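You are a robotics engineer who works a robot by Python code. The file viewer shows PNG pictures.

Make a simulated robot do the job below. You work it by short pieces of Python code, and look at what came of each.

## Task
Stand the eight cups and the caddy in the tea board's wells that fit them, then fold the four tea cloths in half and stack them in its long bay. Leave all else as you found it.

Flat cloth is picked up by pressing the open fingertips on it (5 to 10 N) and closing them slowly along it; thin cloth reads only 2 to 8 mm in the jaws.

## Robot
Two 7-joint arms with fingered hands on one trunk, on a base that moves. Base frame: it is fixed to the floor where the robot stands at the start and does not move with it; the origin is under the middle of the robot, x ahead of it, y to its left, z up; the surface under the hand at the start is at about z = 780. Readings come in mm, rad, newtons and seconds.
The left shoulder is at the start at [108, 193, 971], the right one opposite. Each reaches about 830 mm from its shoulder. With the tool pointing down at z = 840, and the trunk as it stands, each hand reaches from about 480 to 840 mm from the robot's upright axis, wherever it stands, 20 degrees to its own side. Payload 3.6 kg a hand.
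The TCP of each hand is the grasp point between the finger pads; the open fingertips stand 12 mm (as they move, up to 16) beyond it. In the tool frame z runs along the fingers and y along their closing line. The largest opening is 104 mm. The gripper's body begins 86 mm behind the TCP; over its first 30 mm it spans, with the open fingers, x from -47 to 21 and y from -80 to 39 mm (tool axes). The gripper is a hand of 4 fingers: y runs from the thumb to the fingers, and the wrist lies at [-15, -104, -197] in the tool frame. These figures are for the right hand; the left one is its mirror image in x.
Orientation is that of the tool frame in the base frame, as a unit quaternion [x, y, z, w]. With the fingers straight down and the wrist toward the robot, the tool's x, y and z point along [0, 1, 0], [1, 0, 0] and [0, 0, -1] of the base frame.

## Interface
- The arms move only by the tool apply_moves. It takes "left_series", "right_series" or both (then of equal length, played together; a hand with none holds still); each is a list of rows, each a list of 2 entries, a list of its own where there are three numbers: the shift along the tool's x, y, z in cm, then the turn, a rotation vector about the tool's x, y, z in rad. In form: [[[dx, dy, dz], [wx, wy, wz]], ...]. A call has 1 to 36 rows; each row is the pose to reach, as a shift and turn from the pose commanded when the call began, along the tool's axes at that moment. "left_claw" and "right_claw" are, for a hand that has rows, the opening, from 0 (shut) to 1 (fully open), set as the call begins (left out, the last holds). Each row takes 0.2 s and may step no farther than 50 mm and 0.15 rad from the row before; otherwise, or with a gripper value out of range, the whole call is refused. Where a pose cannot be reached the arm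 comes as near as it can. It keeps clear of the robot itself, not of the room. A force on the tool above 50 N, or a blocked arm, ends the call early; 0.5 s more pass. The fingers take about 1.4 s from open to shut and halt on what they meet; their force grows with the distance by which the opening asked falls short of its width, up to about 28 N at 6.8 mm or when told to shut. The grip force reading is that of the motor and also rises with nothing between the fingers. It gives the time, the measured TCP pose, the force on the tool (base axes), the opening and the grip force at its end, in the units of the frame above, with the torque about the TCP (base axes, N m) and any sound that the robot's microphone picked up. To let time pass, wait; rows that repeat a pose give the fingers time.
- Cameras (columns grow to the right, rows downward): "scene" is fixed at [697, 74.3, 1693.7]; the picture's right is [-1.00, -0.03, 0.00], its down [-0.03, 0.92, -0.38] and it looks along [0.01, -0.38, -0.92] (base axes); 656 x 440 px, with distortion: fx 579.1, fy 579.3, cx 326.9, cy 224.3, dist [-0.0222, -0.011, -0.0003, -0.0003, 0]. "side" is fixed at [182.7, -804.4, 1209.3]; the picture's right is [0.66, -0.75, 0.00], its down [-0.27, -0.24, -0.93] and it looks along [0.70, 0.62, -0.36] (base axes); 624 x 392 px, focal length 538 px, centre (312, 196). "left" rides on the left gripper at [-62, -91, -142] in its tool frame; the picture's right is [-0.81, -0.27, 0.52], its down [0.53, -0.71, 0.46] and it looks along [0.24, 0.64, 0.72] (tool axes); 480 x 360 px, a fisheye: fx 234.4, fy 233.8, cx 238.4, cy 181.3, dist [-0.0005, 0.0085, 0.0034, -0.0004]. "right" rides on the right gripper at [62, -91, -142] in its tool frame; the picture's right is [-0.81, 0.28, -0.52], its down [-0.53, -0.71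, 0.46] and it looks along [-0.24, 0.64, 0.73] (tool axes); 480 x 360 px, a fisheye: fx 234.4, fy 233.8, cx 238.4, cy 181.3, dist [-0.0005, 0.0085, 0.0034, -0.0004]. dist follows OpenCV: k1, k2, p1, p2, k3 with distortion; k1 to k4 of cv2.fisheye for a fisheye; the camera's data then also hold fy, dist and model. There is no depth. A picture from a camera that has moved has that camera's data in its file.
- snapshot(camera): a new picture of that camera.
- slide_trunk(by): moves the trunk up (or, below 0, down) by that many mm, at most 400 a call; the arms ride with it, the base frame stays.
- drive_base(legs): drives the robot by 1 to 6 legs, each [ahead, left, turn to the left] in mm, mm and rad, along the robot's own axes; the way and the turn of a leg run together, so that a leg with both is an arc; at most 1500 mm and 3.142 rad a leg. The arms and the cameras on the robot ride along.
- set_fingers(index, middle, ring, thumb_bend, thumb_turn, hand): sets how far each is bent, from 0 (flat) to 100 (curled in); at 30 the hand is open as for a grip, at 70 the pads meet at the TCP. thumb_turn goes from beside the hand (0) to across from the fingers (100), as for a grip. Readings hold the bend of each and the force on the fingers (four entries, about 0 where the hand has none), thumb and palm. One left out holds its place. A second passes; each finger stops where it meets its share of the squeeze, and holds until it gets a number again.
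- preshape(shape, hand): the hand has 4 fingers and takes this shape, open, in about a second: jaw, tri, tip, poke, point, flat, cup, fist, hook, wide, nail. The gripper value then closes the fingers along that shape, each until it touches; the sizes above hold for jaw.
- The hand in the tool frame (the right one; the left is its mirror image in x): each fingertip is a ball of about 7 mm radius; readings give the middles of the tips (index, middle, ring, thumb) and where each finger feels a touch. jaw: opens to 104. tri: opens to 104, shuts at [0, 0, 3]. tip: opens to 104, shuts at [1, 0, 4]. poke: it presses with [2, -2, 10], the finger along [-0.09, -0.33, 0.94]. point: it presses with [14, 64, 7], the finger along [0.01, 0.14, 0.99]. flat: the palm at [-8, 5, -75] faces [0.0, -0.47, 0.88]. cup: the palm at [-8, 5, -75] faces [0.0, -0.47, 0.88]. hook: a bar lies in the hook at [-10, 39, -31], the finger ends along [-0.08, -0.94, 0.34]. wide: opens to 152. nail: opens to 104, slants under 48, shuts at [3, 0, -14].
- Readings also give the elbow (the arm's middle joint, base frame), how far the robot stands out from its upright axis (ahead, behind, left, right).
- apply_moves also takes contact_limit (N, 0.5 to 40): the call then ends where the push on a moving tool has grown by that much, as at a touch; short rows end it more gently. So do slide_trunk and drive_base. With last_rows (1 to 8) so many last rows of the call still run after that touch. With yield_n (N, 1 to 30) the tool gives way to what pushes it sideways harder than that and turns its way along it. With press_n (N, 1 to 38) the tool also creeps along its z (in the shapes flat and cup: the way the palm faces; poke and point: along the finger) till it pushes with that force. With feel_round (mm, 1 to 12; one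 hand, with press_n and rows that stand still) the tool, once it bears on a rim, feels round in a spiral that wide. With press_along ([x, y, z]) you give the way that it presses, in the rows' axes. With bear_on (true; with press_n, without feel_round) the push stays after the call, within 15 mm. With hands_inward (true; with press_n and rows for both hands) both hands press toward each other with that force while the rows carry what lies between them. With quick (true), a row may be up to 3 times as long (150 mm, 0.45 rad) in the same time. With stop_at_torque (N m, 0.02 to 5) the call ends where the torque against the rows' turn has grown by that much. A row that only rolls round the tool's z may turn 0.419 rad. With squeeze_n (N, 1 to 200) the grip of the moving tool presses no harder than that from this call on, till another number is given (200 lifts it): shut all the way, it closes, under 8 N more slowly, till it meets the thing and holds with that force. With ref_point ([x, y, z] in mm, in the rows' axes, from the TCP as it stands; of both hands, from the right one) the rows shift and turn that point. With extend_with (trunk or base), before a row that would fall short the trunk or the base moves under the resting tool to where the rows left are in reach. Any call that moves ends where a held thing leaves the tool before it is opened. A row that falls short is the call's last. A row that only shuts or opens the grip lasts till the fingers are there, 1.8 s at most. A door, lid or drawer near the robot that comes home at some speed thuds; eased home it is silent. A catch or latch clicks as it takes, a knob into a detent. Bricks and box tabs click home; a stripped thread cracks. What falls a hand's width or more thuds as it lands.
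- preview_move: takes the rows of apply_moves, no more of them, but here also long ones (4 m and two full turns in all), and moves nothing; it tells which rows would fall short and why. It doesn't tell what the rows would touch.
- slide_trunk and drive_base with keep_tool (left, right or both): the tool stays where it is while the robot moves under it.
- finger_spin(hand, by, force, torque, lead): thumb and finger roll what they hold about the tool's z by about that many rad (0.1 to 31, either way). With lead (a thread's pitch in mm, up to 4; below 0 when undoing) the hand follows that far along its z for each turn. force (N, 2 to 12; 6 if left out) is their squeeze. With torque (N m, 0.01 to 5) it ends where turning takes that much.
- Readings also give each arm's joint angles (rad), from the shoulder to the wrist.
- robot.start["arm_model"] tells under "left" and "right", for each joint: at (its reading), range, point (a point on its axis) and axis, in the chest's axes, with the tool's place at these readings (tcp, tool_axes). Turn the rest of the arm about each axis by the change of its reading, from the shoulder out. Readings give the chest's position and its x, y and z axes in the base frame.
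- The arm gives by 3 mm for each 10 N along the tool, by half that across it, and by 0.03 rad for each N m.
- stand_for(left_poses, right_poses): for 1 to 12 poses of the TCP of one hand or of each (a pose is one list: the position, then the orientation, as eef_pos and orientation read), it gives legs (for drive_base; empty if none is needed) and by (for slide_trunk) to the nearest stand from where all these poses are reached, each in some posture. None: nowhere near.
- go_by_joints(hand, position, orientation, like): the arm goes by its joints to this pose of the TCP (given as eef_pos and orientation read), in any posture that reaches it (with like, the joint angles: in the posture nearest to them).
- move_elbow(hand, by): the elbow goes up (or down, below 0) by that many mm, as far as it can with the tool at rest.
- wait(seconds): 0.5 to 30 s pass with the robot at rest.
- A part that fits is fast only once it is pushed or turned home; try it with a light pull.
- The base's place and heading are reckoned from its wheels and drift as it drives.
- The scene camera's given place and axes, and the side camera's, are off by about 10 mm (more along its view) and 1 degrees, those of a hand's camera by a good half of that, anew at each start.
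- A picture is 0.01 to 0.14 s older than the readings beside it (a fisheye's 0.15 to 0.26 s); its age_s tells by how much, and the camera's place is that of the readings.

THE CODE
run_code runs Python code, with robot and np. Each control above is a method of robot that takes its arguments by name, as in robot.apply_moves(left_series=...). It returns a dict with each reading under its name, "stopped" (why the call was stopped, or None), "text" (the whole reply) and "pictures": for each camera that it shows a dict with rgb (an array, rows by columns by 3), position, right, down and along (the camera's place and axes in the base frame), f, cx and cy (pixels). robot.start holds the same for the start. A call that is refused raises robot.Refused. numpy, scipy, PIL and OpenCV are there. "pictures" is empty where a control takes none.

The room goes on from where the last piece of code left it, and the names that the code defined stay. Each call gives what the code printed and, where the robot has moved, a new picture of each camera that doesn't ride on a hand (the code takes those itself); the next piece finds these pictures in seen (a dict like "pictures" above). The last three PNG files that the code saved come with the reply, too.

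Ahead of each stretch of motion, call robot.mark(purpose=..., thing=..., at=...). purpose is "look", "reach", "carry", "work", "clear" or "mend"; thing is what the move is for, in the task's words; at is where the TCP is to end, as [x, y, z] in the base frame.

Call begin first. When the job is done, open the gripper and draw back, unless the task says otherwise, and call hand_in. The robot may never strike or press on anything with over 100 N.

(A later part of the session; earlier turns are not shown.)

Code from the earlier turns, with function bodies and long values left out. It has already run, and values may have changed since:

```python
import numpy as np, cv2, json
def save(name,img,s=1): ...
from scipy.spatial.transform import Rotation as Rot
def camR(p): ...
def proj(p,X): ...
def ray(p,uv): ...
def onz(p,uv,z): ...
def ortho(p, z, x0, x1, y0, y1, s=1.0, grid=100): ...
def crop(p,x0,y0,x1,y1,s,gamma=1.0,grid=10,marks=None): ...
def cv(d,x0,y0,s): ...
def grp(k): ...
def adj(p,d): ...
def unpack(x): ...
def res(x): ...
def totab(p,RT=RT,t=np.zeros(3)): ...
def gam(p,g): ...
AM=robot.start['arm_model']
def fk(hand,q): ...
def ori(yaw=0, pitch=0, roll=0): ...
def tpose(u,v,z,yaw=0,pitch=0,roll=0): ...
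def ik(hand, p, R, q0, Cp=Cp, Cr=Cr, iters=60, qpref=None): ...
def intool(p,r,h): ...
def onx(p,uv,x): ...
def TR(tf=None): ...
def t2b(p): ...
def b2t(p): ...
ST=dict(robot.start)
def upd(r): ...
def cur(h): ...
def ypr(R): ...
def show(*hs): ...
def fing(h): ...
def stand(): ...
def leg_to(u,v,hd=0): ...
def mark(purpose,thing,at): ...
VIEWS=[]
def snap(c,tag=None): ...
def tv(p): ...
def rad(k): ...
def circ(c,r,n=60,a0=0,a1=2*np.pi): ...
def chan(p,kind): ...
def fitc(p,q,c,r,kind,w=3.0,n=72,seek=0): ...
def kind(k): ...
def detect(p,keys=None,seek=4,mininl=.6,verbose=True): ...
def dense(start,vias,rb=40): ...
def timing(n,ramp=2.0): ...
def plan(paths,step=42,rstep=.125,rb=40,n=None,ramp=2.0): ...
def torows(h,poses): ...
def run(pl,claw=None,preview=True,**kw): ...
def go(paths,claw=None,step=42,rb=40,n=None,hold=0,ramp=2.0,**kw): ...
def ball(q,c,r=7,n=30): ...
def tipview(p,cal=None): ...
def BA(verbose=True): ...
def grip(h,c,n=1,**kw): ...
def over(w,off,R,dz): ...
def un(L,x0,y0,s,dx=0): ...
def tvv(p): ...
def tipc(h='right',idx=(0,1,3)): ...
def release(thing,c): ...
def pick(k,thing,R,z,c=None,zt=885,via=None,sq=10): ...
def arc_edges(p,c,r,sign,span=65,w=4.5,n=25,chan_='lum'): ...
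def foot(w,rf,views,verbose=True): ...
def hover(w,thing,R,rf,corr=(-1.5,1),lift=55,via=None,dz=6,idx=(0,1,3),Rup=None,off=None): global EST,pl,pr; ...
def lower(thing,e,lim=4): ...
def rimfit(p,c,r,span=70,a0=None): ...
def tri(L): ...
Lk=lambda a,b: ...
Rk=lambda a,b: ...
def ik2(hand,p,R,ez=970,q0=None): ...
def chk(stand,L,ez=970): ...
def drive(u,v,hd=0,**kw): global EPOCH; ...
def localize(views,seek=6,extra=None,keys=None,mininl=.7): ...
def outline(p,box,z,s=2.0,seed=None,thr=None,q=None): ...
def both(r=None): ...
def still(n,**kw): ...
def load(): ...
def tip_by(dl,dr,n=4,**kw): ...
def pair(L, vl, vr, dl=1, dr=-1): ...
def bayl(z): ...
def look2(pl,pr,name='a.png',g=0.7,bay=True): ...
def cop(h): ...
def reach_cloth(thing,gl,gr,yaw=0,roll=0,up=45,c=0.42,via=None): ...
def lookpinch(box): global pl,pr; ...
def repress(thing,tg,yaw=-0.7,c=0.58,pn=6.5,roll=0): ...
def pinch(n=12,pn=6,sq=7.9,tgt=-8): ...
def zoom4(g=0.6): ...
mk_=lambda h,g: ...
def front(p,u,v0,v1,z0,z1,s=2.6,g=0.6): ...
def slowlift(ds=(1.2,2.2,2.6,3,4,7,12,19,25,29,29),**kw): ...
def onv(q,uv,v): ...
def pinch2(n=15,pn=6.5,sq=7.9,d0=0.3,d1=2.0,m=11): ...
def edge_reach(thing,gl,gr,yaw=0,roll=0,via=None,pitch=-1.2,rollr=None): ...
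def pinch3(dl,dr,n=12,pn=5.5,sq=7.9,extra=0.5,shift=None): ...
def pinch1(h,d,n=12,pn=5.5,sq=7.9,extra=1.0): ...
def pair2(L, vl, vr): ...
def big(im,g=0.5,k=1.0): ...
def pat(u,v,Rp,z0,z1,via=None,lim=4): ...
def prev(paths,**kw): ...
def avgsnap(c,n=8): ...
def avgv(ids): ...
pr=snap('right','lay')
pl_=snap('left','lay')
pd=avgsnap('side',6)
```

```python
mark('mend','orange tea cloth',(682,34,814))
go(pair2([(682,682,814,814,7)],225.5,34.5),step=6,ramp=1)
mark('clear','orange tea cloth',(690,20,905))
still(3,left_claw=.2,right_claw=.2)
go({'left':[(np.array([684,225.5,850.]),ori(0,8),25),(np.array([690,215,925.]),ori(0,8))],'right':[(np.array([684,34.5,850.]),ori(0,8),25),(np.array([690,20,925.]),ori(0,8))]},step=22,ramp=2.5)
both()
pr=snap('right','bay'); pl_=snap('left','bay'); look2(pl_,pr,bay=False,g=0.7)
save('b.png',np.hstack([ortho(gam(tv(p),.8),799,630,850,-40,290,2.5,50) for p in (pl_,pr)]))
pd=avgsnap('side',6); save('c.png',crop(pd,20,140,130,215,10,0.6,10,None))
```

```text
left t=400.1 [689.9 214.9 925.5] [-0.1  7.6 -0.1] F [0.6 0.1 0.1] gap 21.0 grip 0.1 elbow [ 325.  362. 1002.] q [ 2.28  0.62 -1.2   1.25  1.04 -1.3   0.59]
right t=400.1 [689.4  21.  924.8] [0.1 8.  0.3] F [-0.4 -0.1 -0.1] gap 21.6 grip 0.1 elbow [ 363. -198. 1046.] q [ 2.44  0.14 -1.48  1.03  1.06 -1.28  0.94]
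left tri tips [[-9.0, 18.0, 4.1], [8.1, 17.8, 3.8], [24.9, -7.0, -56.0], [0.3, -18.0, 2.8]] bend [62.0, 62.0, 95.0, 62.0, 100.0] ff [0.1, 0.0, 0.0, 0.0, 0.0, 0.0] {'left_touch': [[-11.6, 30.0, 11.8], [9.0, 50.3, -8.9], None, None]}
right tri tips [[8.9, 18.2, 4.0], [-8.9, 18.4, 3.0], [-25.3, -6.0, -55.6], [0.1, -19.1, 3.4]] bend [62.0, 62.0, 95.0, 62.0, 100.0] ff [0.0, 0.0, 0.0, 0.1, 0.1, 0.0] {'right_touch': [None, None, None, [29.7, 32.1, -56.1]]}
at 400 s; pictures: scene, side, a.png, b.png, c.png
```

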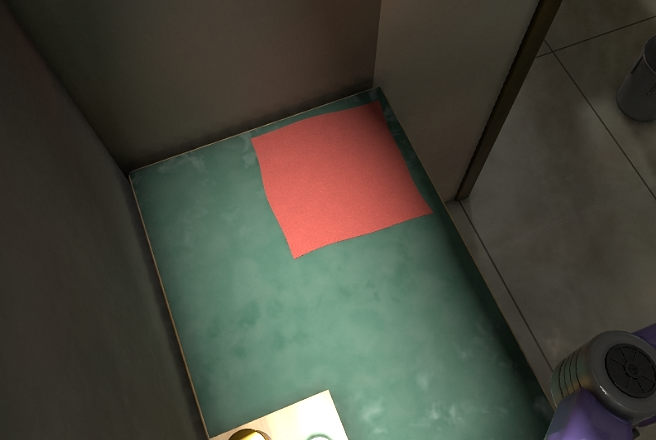

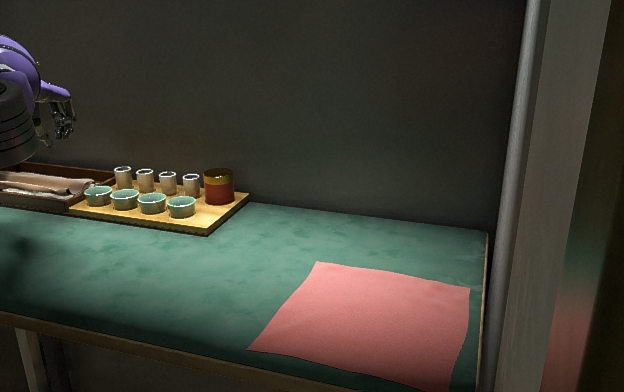

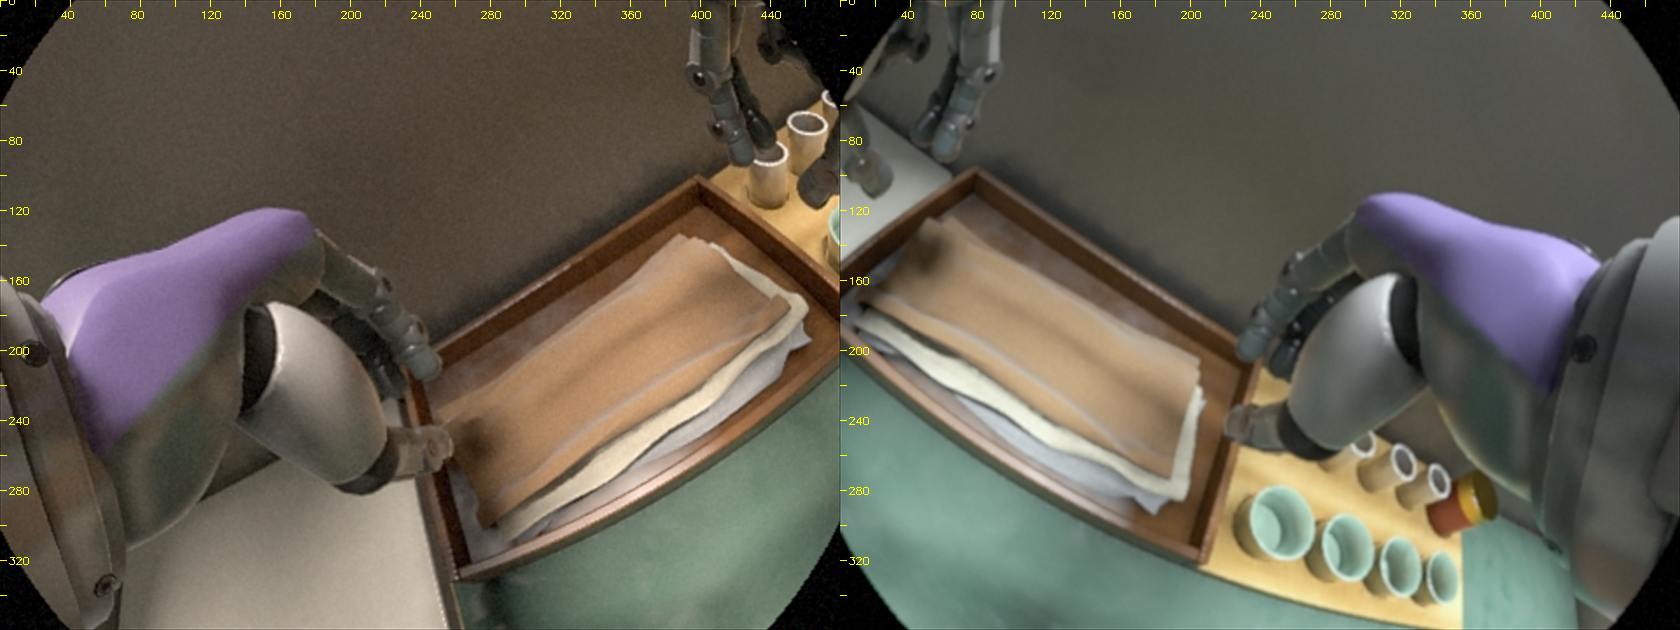

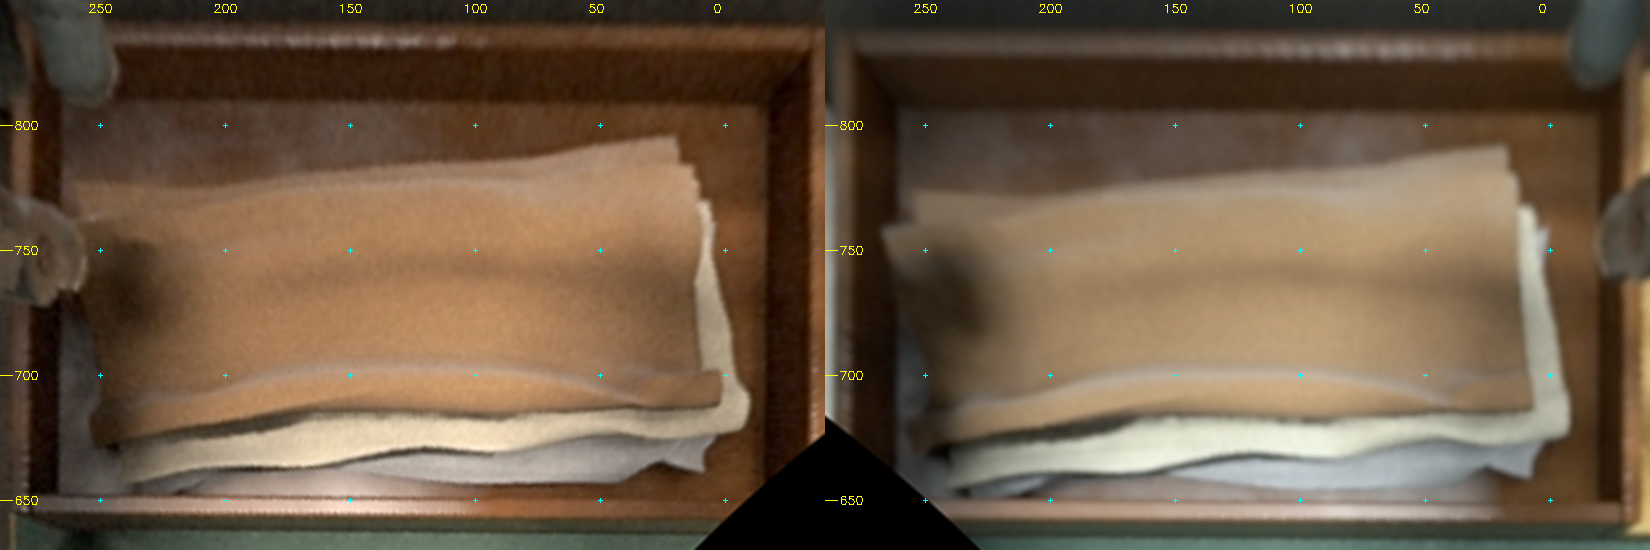

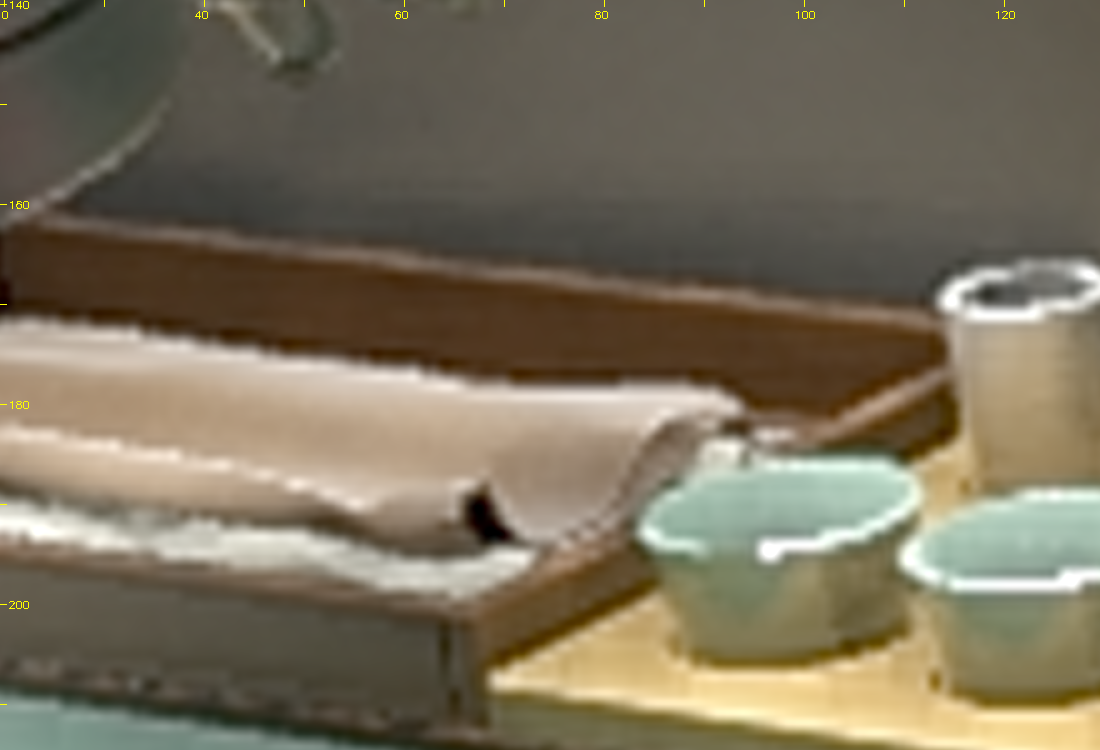

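```python
for i,p in enumerate(VIEWS[:172]):
    s=p['st']
    if p['cam']=='right' and s['time_s']>0 and i>60:
        print(i,p['tag'],round(s['time_s']),s['right_shape'],'R',np.round(b2t(s['right_eef_pos'])),s['right_finger_gap'],'L',np.round(b2t(s['left_eef_pos'])),s['left_finger_gap'])
ps=avgsnap('scene',4); save('a.png',ortho(gam(tv(ps),.8),780,300,700,-880,-450,2.4,50))
print(AM['right']['range'])
```

```text
62 p6 145 tri R [ 473. -505.  842.] 1.8 L [ 475. -302.  845.] 0.2
65 p7 146 tri R [ 483. -505.  934.] 0.8 L [ 482. -302.  935.] 0.0
69 d3 151 tri R [ 489. -258.  934.] 0.8 L [489. -54. 935.] 0.0
71 far W 155 tri R [803.  25. 915.] 0.8 L [805. 230. 915.] 0.0
73 low W 159 tri R [688.  25. 810.] 0.8 L [690. 229. 810.] 0.0
75 W laid 162 tri R [598.  35. 885.] 24.2 L [600. 239. 884.] 24.8
77 W laid2 162 tri R [598.  35. 885.] 24.2 L [600. 239. 884.] 24.8
80 press Y 165 tri R [484.  41. 793.] 43.7 L [486. 250. 792.] 44.0
82 pinch 167 tri R [486.  42. 791.] 19.2 L [487. 250. 793.] 28.6
84 pinch 172 tri R [478.  42. 792.] 60.5 L [482. 249. 793.] 62.7
86 pinch 175 tri R [480.  42. 793.] 22.6 L [484. 249. 793.] 15.4
88 pinch 175 tri R [480.  42. 793.] 22.6 L [484. 249. 793.] 15.4
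90 pinch 178 tri R [478.  41. 799.] 2.9 L [481. 249. 799.] 0.0
92 pinch 183 tri R [478.  41. 818.] 2.4 L [482. 247. 793.] 61.1
94 pinch 186 tri R [477.  41. 818.] 2.4 L [480. 247. 792.] 20.2
96 pinch 189 tri R [478.  41. 818.] 2.4 L [481. 247. 819.] 9.3
98 pinch 195 tri R [486.  42. 795.] 97.6 L [490. 247. 796.] 103.8
100 pinch 198 tri R [469.  41. 796.] 91.4 L [466. 248. 797.] 92.8
102 pinch 205 tri R [479.  43. 801.] 101.8 L [483. 245. 802.] 99.0
104 pinch 209 tri R [473.  53. 794.] 41.8 L [474. 245. 794.] 41.3
106 pinch 212 tri R [472.  53. 793.] 3.4 L [473. 244. 794.] 1.8
108 pinch 214 tri R [472.  53. 821.] 3.4 L [474. 245. 822.] 1.3
110 pinch 216 tri R [472.  52. 880.] 3.4 L [473. 244. 880.] 1.3
112 hang 218 tri R [539.  53. 945.] 3.8 L [540. 245. 945.] 2.1
115 pinch 222 tri R [486.  53. 801.] 3.8 L [488. 244. 801.] 2.1
117 pinch 227 tri R [529.  53. 848.] 46.9 L [530. 244. 848.] 49.4
119 pinch 229 tri R [575.  50. 793.] 43.4 L [560. 247. 792.] 43.0
121 pinch 233 tri R [575.  50. 792.] 0.5 L [560. 247. 793.] 0.0
123 pinch 236 tri R [575.  50. 817.] 0.0 L [561. 247. 819.] 0.0
125 hang 240 tri R [ 603.   26. 1068.] 0.0 L [ 597.  223. 1068.] 0.0
127 hang 240 tri R [ 603.   26. 1068.] 0.0 L [ 597.  223. 1068.] 0.0
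130 hang 240 tri R [ 603.   26. 1068.] 0.0 L [ 597.  223. 1068.] 0.0
133 pinch 248 tri R [667.  25. 898.] 0.0 L [663. 220. 899.] 0.0
135 pinch 251 tri R [766.  27. 812.] 0.0 L [760. 222. 813.] 0.0
137 pinch 255 tri R [719.  27. 873.] 0.0 L [713. 222. 873.] 0.0
140 pinch 257 tri R [777.  26. 814.] 0.0 L [774. 222. 813.] 0.0
143 pinch 262 tri R [754.  26. 819.] 0.0 L [751. 222. 820.] 0.0
145 hang 265 tri R [768.  27. 991.] 0.0 L [762. 221. 990.] 0.0
148 pinch 270 tri R [642.  26. 882.] 0.0 L [636. 222. 882.] 0.0
151 pinch 274 tri R [760.  27. 815.] 0.0 L [756. 222. 815.] 0.0
154 bay 278 tri R [700.   7. 892.] 26.6 L [701. 202. 891.] 27.0
157 pinch 281 tri R [ 487. -234.  857.] 58.1 L [495. -24. 859.] 58.9
159 pinch 287 tri R [ 489. -234.  793.] 19.7 L [497. -30. 794.] 19.0
161 bay 291 tri R [749.  31. 820.] 14.7 L [750. 222. 819.] 17.1
163 bay 297 tri R [660. -20. 885.] 16.6 L [660. 182. 885.] 15.4
166 pinch 301 tri R [ 577. -231.  792.] 43.4 L [583. -36. 799.] 41.8
168 pinch 307 tri R [ 578. -231.  792.] 44.2 L [585. -44. 793.] 41.4
170 pinch 311 tri R [ 578. -230.  792.] 0.0 L [584. -44. 792.] 0.0
[[-1.15192, 2.96706], [-0.40143, 2.56563], [-2.56563, 2.56563], [0.03491, 2.51327], [-2.86234, 2.86234], [-2.00713, 2.00713], [-3.00197, 3.00197]]
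at 400 s; pictures: a.png
```

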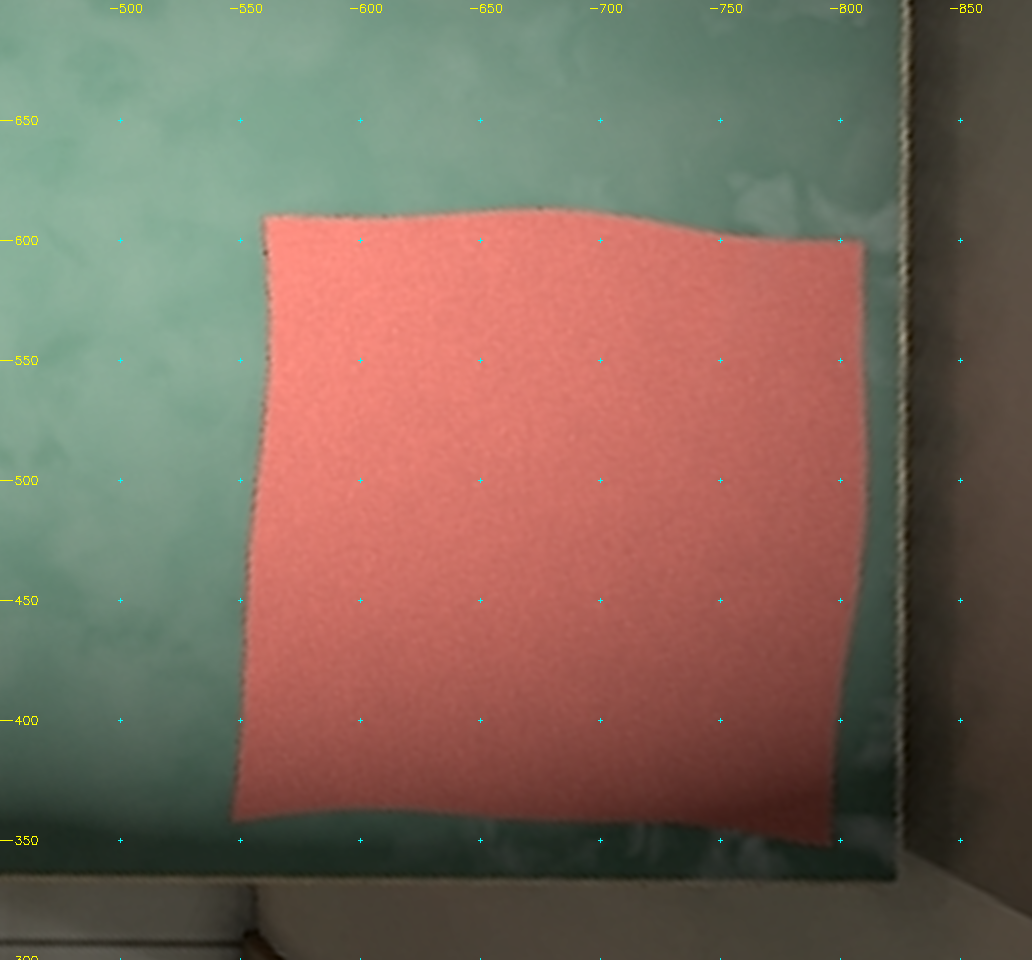

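```python
def row(i): return np.hstack([crop(VIEWS[i+1] if VIEWS[i+1]['cam']=='left' else VIEWS[i-1],0,0,480,360,1.3,0.9,0,None),crop(VIEWS[i],0,0,480,360,1.3,0.9,0,None)])
for i in range(52,66): s=VIEWS[i]['st']; print(i,VIEWS[i]['cam'],VIEWS[i]['tag'],round(s['time_s']),s['right_shape'],np.round(b2t(s['right_eef_pos'])),s['right_finger_gap'],s['left_finger_gap'])
for i in (82,86,94,100,106,159):
    s=VIEWS[i]['st']; print(i,[ (np.round(s[h+'_force'],1),s[h+'_grasp_force'],s[h+'_finger forces'],np.round(s[h+'_fingertips'],0).tolist()) for h in('left','right')])
save('a.png',np.vstack([row(i) for i in (82,86,94)]))
save('b.png',np.vstack([row(i) for i in (100,106,159)]))
```

```text
52 scene None 133 tri [ 480. -509.  792.] 2.2 44.2
53 right p3 134 tri [ 480. -509.  792.] 2.2 17.4
54 left p3 134 tri [ 480. -509.  792.] 2.2 17.4
55 scene None 134 tri [ 480. -509.  792.] 2.2 17.4
56 right p4 136 tri [ 480. -509.  801.] 1.0 6.7
57 left p4 136 tri [ 480. -509.  801.] 1.0 6.7
58 scene None 136 tri [ 480. -509.  801.] 1.0 6.7
59 right p5 141 tri [ 476. -505.  791.] 18.6 3.7
60 left p5 141 tri [ 476. -505.  791.] 18.6 3.7
61 scene None 141 tri [ 476. -505.  791.] 18.6 3.7
62 right p6 145 tri [ 473. -505.  842.] 1.8 0.2
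63 left p6 145 tri [ 473. -505.  842.] 1.8 0.2
64 scene None 145 tri [ 473. -505.  842.] 1.8 0.2
65 right p7 146 tri [ 483. -505.  934.] 0.8 0.0
82 [(array([3.8, 1.2, 6.2]), 13.9, [0.0, 0.0, 0.0, 0.0, 0.1, 0.0], [[-9.0, 11.0, 5.0], [9.0, 26.0, 4.0], [25.0, -7.0, -56.0], [-0.0, -27.0, 3.0]]), (array([3.2, 2. , 6.1]), 14.1, [0.0, 0.0, 0.0, 0.0, 0.1, 0.0], [[8.0, 9.0, 3.0], [-9.0, 13.0, 1.0], [-26.0, -7.0, -60.0], [2.0, -4.0, -2.0]])]
86 [(array([3.7, 0.7, 7.3]), 8.9, [0.1, 0.1, 0.0, 0.0, 0.0, 0.0], [[-7.0, 16.0, 4.0], [8.0, 9.0, 2.0], [26.0, -3.0, -66.0], [-2.0, -7.0, -0.0]]), (array([3.6, 2.8, 7.1]), 0.1, [0.1, 0.0, 0.0, 0.0, 0.0, 0.0], [[9.0, 5.0, 4.0], [-9.0, 20.0, 4.0], [-25.0, -7.0, -55.0], [0.0, -27.0, 2.0]])]
94 [(array([-4. , -1.7,  7.3]), 7.7, [0.0, 0.0, 0.1, 0.1, 0.7, 0.0], [[-8.0, -3.0, 2.0], [9.0, 22.0, 3.0], [26.0, -8.0, -61.0], [-0.0, -20.0, 2.0]]), (array([ 0. ,  0.2, -0.1]), 7.5, [0.1, 0.0, 0.0, 0.0, 0.1, 0.1], [[7.0, -3.0, 2.0], [-9.0, 5.0, 2.0], [-25.0, -5.0, -66.0], [-1.0, -15.0, 2.0]])]
100 [(array([3.4, 2.7, 6.4]), 0.1, [0.1, 0.1, 0.0, 0.0, 0.0, 0.1], [[-9.0, 59.0, 4.0], [9.0, 59.0, 4.0], [25.0, -7.0, -56.0], [-0.0, -49.0, 3.0]]), (array([4.6, 0.5, 6.9]), 0.0, [0.1, 0.1, 0.0, 0.1, 0.0, 0.0], [[9.0, 58.0, 3.0], [-8.0, 59.0, 4.0], [-25.0, -7.0, -56.0], [1.0, -49.0, 3.0]])]
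106 [(array([ 0.3, -1.8,  3.8]), 8.0, [0.0, 0.0, 0.0, 0.1, 0.0, 0.0], [[-8.0, 9.0, 5.0], [10.0, 18.0, 3.0], [25.0, -6.0, -64.0], [0.0, -4.0, 3.0]]), (array([0.1, 0. , 3.8]), 7.8, [0.1, 0.1, 0.0, 0.0, 0.0, 0.0], [[10.0, 2.0, 4.0], [-9.0, 16.0, 1.0], [-25.0, -5.0, -66.0], [-1.0, -7.0, 3.0]])]
159 [(array([-0.1,  0. ,  0.9]), 0.1, [0.0, 0.1, 0.0, 0.1, 0.0, 0.0], [[-9.0, 11.0, 4.0], [8.0, 36.0, 4.0], [25.0, -7.0, -56.0], [-1.0, -9.0, 2.0]]), (array([-0.2, -0.4,  0.4]), 0.1, [0.0, 0.0, 0.1, 0.0, 0.1, 0.0], [[9.0, 2.0, 4.0], [-9.0, 36.0, 4.0], [-24.0, -7.0, -56.0], [-0.0, -15.0, 3.0]])]
at 400 s; pictures: a.png, b.png
```

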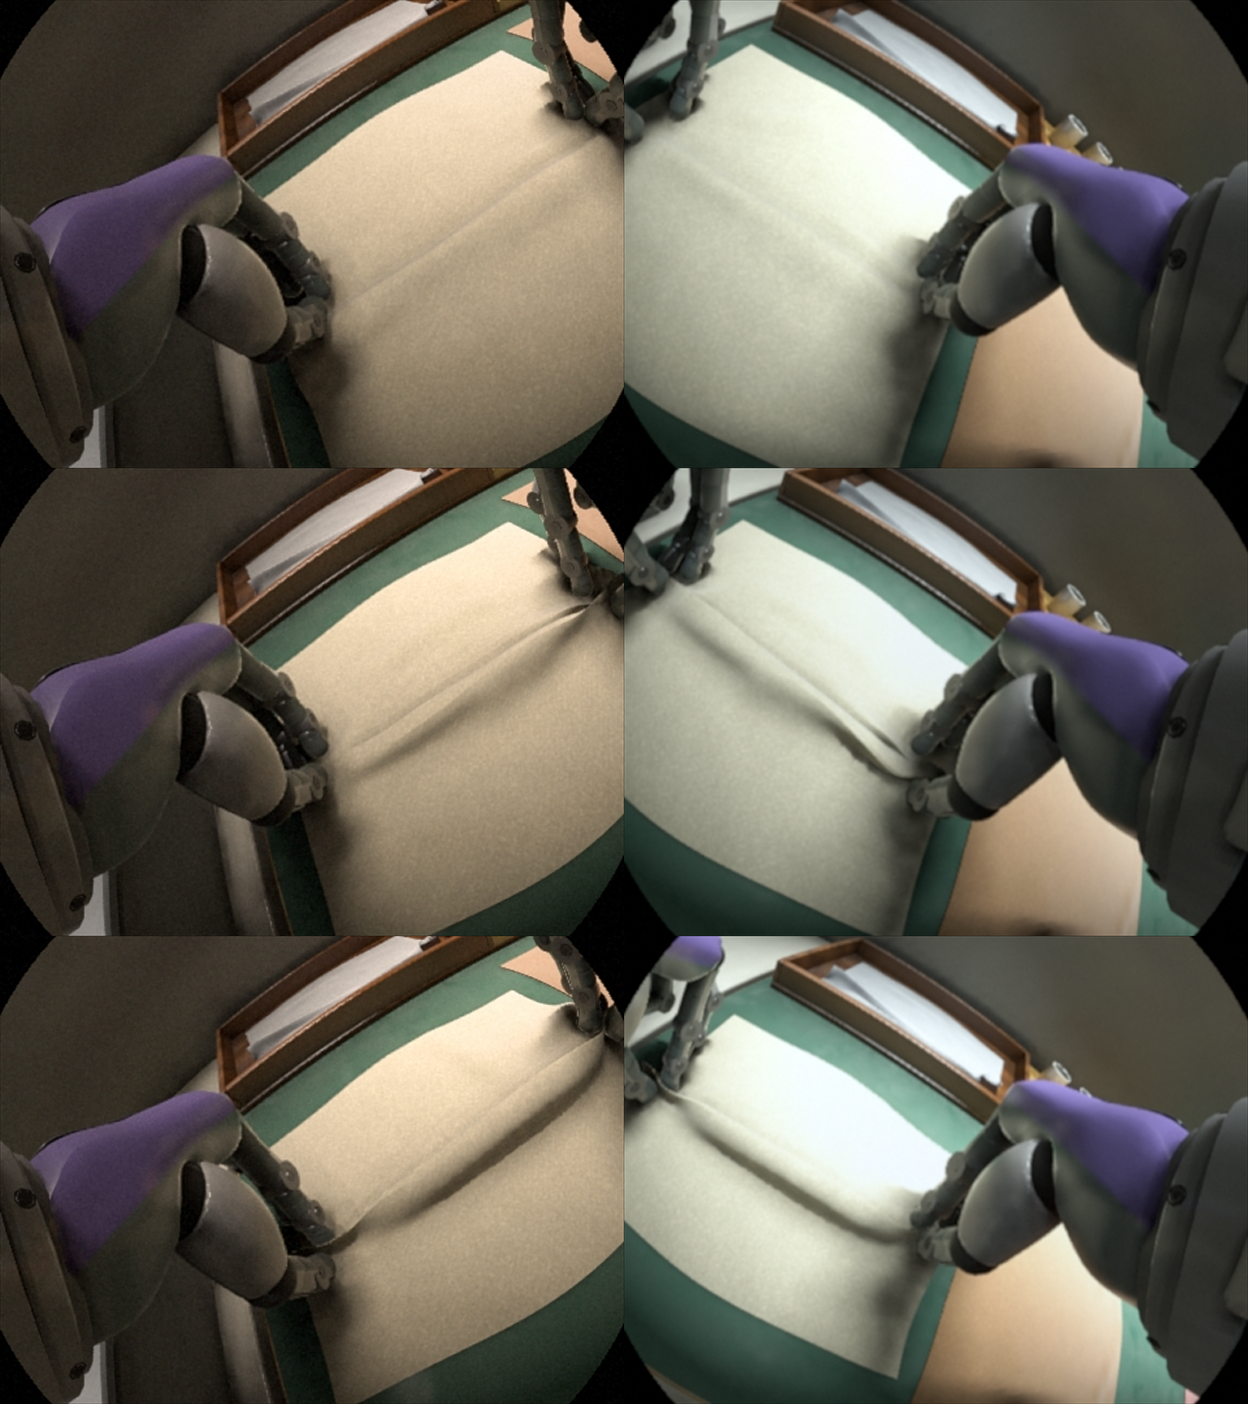

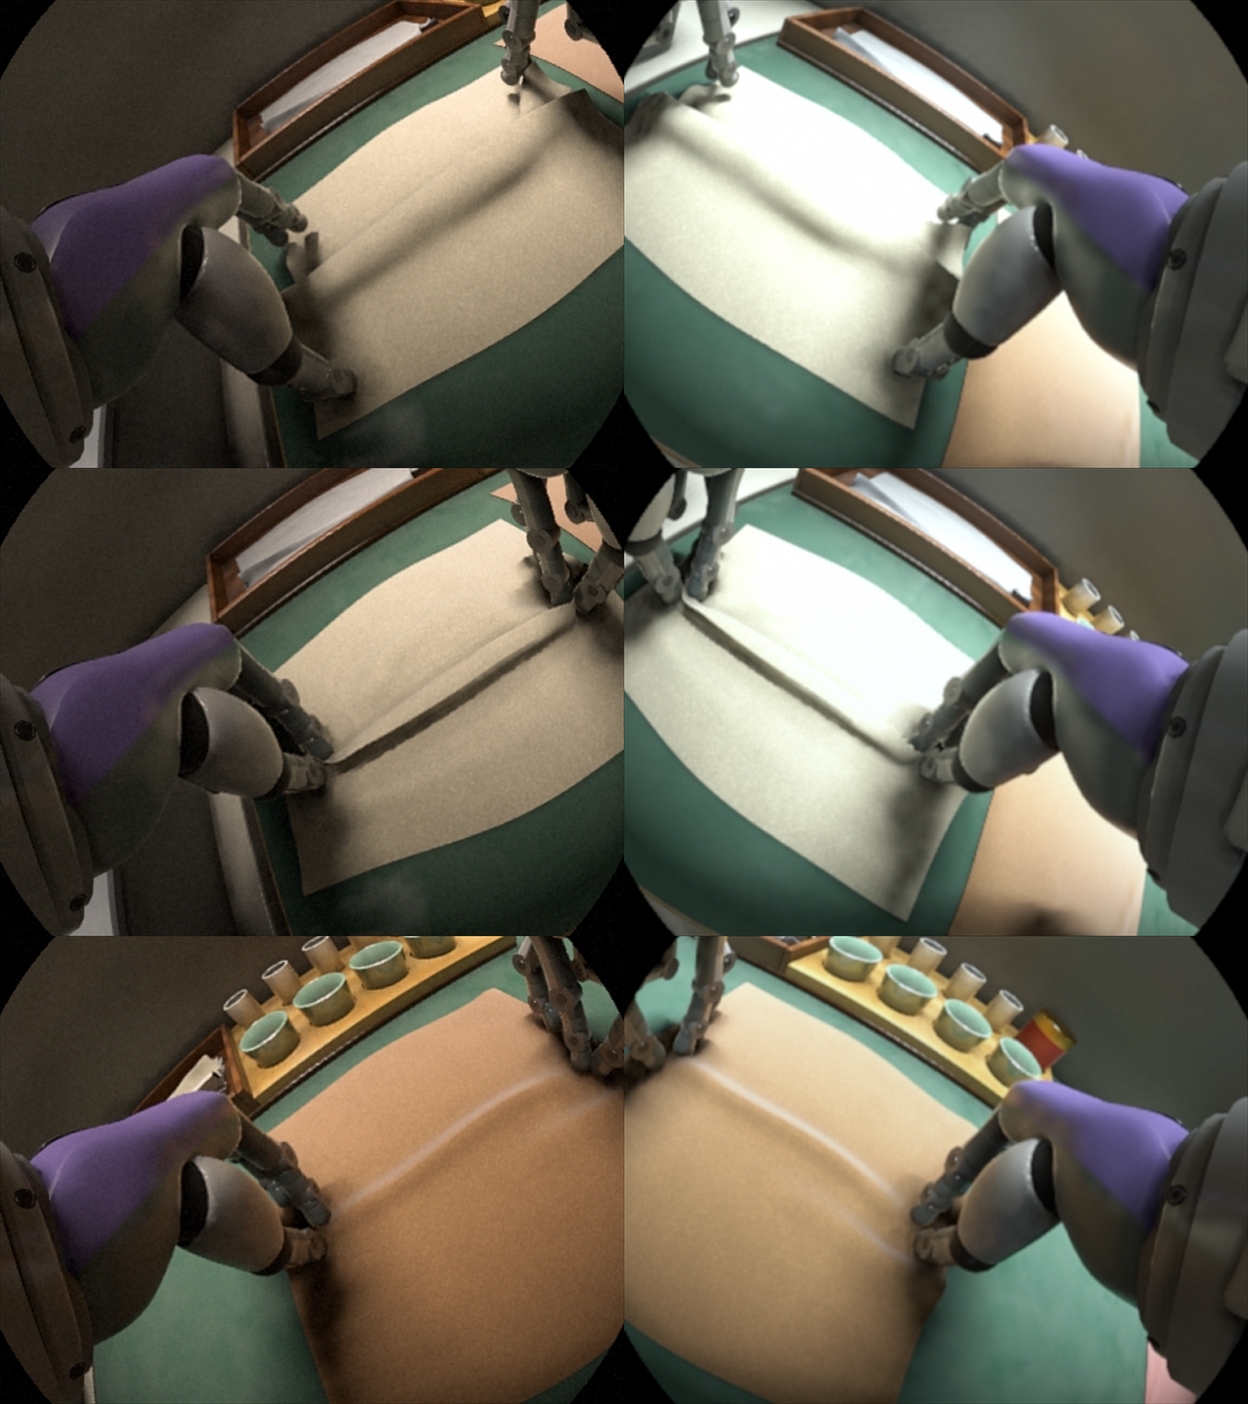

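```python
chk((-48,6,0),[('right',(724,33,807,0,0,0)),('right',(690,21,925,0,8,0))],990)
for S in [(-130,-400,-15),(-120,-380,-20),(-100,-360,-25),(-90,-330,-30),(-140,-430,-12),(-110,-350,-20)]:
    chk(S,[('right',(578,-780,793,-8,-1,4)),('left',(588,-584,793,-8,-1,0)),('right',(590,-770,900,-10,5,4)),('right',(600,-740,1040,-15,15,4))],990)
print(ST['stands out'])
```

```text
(-48, 6, 0)
   right (724, 33, 807, 0, 0, 0) err 0.0 elbow [ 366. -121.  990.] wrist [ 620.   18. 1004.] [ 2.32 -0.12 -1.59  0.49  1.23 -1.09  0.69]
   right (690, 21, 925, 0, 8, 0) err 0.0 elbow [ 373. -183.  990.] wrist [ 559.    6. 1106.] [ 2.27  0.07 -1.06  1.03  0.71 -1.47  0.79]
(-130, -400, -15)
   right (578, -780, 793, -8, -1, 4) err 0.0 elbow [ 189. -782.  990.] wrist [ 478. -767.  993.] [ 2.33  0.4  -1.66  0.81  1.39 -0.99  0.35]
   left (588, -584, 793, -8, -1, 0) err 0.0 elbow [ 329. -315.  990.] wrist [ 490. -555.  992.] [ 2.33  0.12 -1.63  0.94  1.12 -1.22  1.04]
   right (590, -770, 900, -10, 5, 4) err 0.0 elbow [ 198. -766.  990.] wrist [ 470. -751. 1088.] [ 2.27  0.33 -1.05  0.81  0.92 -1.27  0.29]
   right (600, -740, 1040, -15, 15, 4) err 0.0 elbow [ 229. -666. 1023.] wrist [ 452. -704. 1204.] [ 2.33 -0.09  0.01  0.7  -0.12 -1.44  0.02]
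(-120, -380, -20)
   right (578, -780, 793, -8, -1, 4) err 0.0 elbow [ 189. -751.  990.] wrist [ 478. -767.  993.] [ 2.33  0.25 -1.69  0.65  1.49 -0.96  0.22]
   left (588, -584, 793, -8, -1, 0) err 0.0 elbow [ 354. -300.  990.] wrist [ 490. -555.  992.] [ 2.33  0.24 -1.62  1.07  1.08 -1.27  1.13]
   right (590, -770, 900, -10, 5, 4) err 0.0 elbow [ 199. -732.  990.] wrist [ 470. -751. 1088.] [ 2.26  0.17 -0.88  0.66  0.8  -1.26  0.16]
   right (600, -740, 1040, -15, 15, 4) err 0.1 elbow [ 215. -657. 1046.] wrist [ 452. -704. 1204.] [ 2.41 -0.15  0.02  0.53 -0.1  -1.35  0.01]
(-100, -360, -25)
   right (578, -780, 793, -8, -1, 4) err 0.0 elbow [ 191. -732.  990.] wrist [ 478. -767.  993.] [ 2.33  0.16 -1.7   0.58  1.56 -0.95  0.14]
   left (588, -584, 793, -8, -1, 0) err 0.0 elbow [ 388. -284.  990.] wrist [ 490. -555.  992.] [ 2.33  0.36 -1.62  1.23  1.05 -1.34  1.24]
   right (590, -770, 900, -10, 5, 4) err 0.0 elbow [ 201. -712.  990.] wrist [ 470. -751. 1088.] [ 2.25  0.06 -0.75  0.59  0.71 -1.26  0.08]
   right (600, -740, 1040, -15, 15, 4) err 0.1 elbow [ 211. -648. 1053.] wrist [ 452. -704. 1204.] [ 2.44 -0.21  0.04  0.48 -0.07 -1.31 -0.01]
(-90, -330, -30)
   right (578, -780, 793, -8, -1, 4) err 6.2 elbow [ 201. -662.  982.] wrist [ 471. -764.  991.] [ 2.27 -0.07 -1.32  0.19  1.34 -0.99 -0.15]
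   left (588, -584, 793, -8, -1, 0) err 0.0 elbow [ 407. -278.  990.] wrist [ 490. -555.  992.] [ 2.33  0.42 -1.62  1.28  1.03 -1.38  1.3 ]
   right (590, -770, 900, -10, 5, 4) err 4.7 elbow [ 197. -654. 1031.] wrist [ 465. -749. 1086.] [ 2.43 -0.09 -1.36  0.2   1.4  -1.04 -0.09]
   right (600, -740, 1040, -15, 15, 4) err 7.6 elbow [ 187. -630. 1090.] wrist [ 445. -702. 1200.] [ 2.64 -0.14 -1.34  0.2   1.33 -1.06  0.07]
(-140, -430, -12)
   right (578, -780, 793, -8, -1, 4) err 0.0 elbow [ 191. -807.  990.] wrist [ 478. -767.  993.] [ 2.33  0.44 -1.65  0.89  1.33 -1.02  0.45]
   left (588, -584, 793, -8, -1, 0) err 0.0 elbow [ 313. -326.  990.] wrist [ 490. -555.  992.] [ 2.33  0.1  -1.63  0.91  1.15 -1.18  0.97]
   right (590, -770, 900, -10, 5, 4) err 0.0 elbow [ 201. -790.  990.] wrist [ 470. -751. 1088.] [ 2.28  0.37 -1.1   0.88  0.92 -1.29  0.38]
   right (600, -740, 1040, -15, 15, 4) err 0.0 elbow [ 234. -678. 1016.] wrist [ 452. -704. 1204.] [ 2.31 -0.09  0.    0.76 -0.16 -1.48  0.05]
(-110, -350, -20)
   right (578, -780, 793, -8, -1, 4) err 0.0 elbow [ 190. -736.  990.] wrist [ 478. -767.  993.] [ 2.33  0.31 -1.69  0.65  1.53 -0.95  0.16]
   left (588, -584, 793, -8, -1, 0) err 0.0 elbow [ 357. -298.  990.] wrist [ 490. -555.  992.] [ 2.32  0.14 -1.62  0.99  1.09 -1.27  1.14]
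   right (590, -770, 900, -10, 5, 4) err 0.0 elbow [ 200. -719.  990.] wrist [ 470. -751. 1088.] [ 2.26  0.23 -0.89  0.67  0.85 -1.25  0.12]
   right (600, -740, 1040, -15, 15, 4) err 0.1 elbow [ 222. -645. 1039.] wrist [ 452. -704. 1204.] [ 2.38 -0.1   0.01  0.58 -0.05 -1.37 -0.04]
[790.0, 300.0, 430.0, 280.0]
at 400 s; pictures: none, as the robot has not moved
```

```python
def emu(S,h,pose):
    su,sv,sh=S; Rs=Rot.from_euler('z',sh,degrees=True).as_matrix(); cu,cv,ch=stand(); Rc=Rot.from_euler('z',ch).as_matrix()
    u,v,z,*o=pose
    return (Rc@Rs.T@np.array([u-su,v-sv,z])+[cu,cv,0],Rc@Rs.T@ori(*o))
S=(-110,-360,-20)
pl2=plan({'left':[emu(S,'left',(588,-584,850,-5,-1,0)),emu(S,'left',(588,-584,792,-5,-1,0)),emu(S,'left',(580,-560,900,-10,5,0)),emu(S,'left',(600,-460,1040,-20,15,0))],'right':[emu(S,'right',(578,-780,850,-8,-1,4)),emu(S,'right',(578,-780,792,-8,-1,4)),emu(S,'right',(560,-755,900,-10,5,3)),emu(S,'right',(533,-645,1040,-20,15,0))]})
t=robot.preview_move(**{h+'_series':torows(h,v) for h,v in pl2.items()})['text']; print(t[:300])
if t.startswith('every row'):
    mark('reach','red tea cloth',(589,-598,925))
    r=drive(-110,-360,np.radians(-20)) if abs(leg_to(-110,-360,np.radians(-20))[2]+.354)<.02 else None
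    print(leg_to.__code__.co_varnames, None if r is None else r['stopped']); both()
```

```text
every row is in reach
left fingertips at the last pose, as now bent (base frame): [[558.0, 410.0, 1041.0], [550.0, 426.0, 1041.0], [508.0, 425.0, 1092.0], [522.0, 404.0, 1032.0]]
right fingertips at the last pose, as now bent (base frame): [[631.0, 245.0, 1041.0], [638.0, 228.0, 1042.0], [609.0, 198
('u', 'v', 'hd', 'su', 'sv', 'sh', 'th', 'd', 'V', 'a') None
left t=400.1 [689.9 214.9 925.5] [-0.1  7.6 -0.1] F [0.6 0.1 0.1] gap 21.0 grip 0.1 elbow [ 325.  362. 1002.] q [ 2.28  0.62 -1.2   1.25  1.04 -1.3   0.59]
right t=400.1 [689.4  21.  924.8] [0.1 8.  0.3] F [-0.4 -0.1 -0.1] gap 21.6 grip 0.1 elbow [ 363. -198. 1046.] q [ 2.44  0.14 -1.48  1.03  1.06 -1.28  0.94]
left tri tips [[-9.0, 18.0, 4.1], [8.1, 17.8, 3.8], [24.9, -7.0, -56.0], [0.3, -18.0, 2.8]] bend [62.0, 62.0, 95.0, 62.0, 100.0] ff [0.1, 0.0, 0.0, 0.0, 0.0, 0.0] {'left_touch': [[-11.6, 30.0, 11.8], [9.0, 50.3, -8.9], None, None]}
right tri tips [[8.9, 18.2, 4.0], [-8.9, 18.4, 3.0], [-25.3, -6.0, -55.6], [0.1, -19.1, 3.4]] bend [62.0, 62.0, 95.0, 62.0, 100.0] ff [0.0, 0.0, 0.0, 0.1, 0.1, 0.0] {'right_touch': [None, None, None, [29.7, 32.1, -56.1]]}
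at 400 s; pictures: scene, side
```

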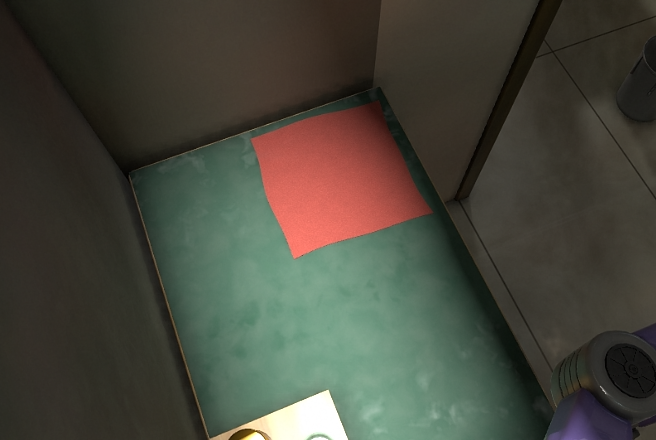

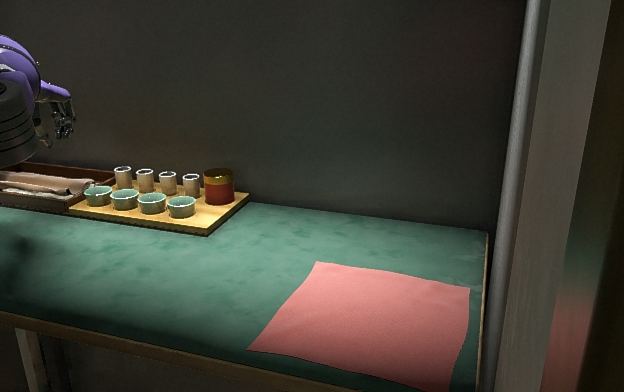

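```python
lg=leg_to(-110,-360,-20); print(lg)
assert abs(lg[2]+.354)<.02
mark('reach','red tea cloth',(589,-598,925))
r=drive(-110,-360,-20); print(r['stopped']); both()
pr=snap('right','red'); pl_=snap('left','red'); look2(pl_,pr,bay=False,g=0.8)
save('b.png',np.hstack([ortho(gam(tv(p),.8),779,300,850,-880,-250,1.5,50) for p in (pl_,pr)]))
```

```text
[1.8966366081741435, -373.54250360444854, -0.35389789891068435]
stand [-1.18109e+02 -3.61284e+02 -3.54000e-01]
None
left t=403.9 [ 649.8 -419.1  925.2] [-20.4   7.6  -0.1] F [0.  0.  0.1] gap 21.0 grip 0.0 elbow [ 358. -155. 1002.] q [ 2.28  0.62 -1.2   1.26  1.04 -1.3   0.59]
right t=403.9 [ 581.5 -602.1  925. ] [-20.3   8.    0.3] F [ 0.   0.1 -0.4] gap 21.6 grip 0.1 elbow [ 199. -695. 1046.] q [ 2.44  0.14 -1.48  1.03  1.06 -1.28  0.94]
left tri tips [[-9.0, 18.0, 4.1], [8.1, 17.8, 3.8], [24.9, -7.0, -56.0], [0.3, -18.0, 2.8]] bend [62.0, 62.0, 95.0, 62.0, 100.0] ff [0.1, 0.0, 0.0, 0.0, 0.1, 0.0] {'left_touch': [[-11.6, 30.0, 11.8], [9.0, 50.3, -8.9], None, None]}
right tri tips [[8.9, 18.2, 4.0], [-8.9, 18.4, 3.0], [-25.3, -6.0, -55.6], [0.1, -19.1, 3.4]] bend [62.0, 62.0, 95.0, 62.0, 100.0] ff [0.1, 0.0, 0.0, 0.1, 0.0, 0.0] {'right_touch': [None, None, None, [29.7, 32.1, -56.1]]}
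at 404 s; pictures: scene, side, a.png, b.png
```

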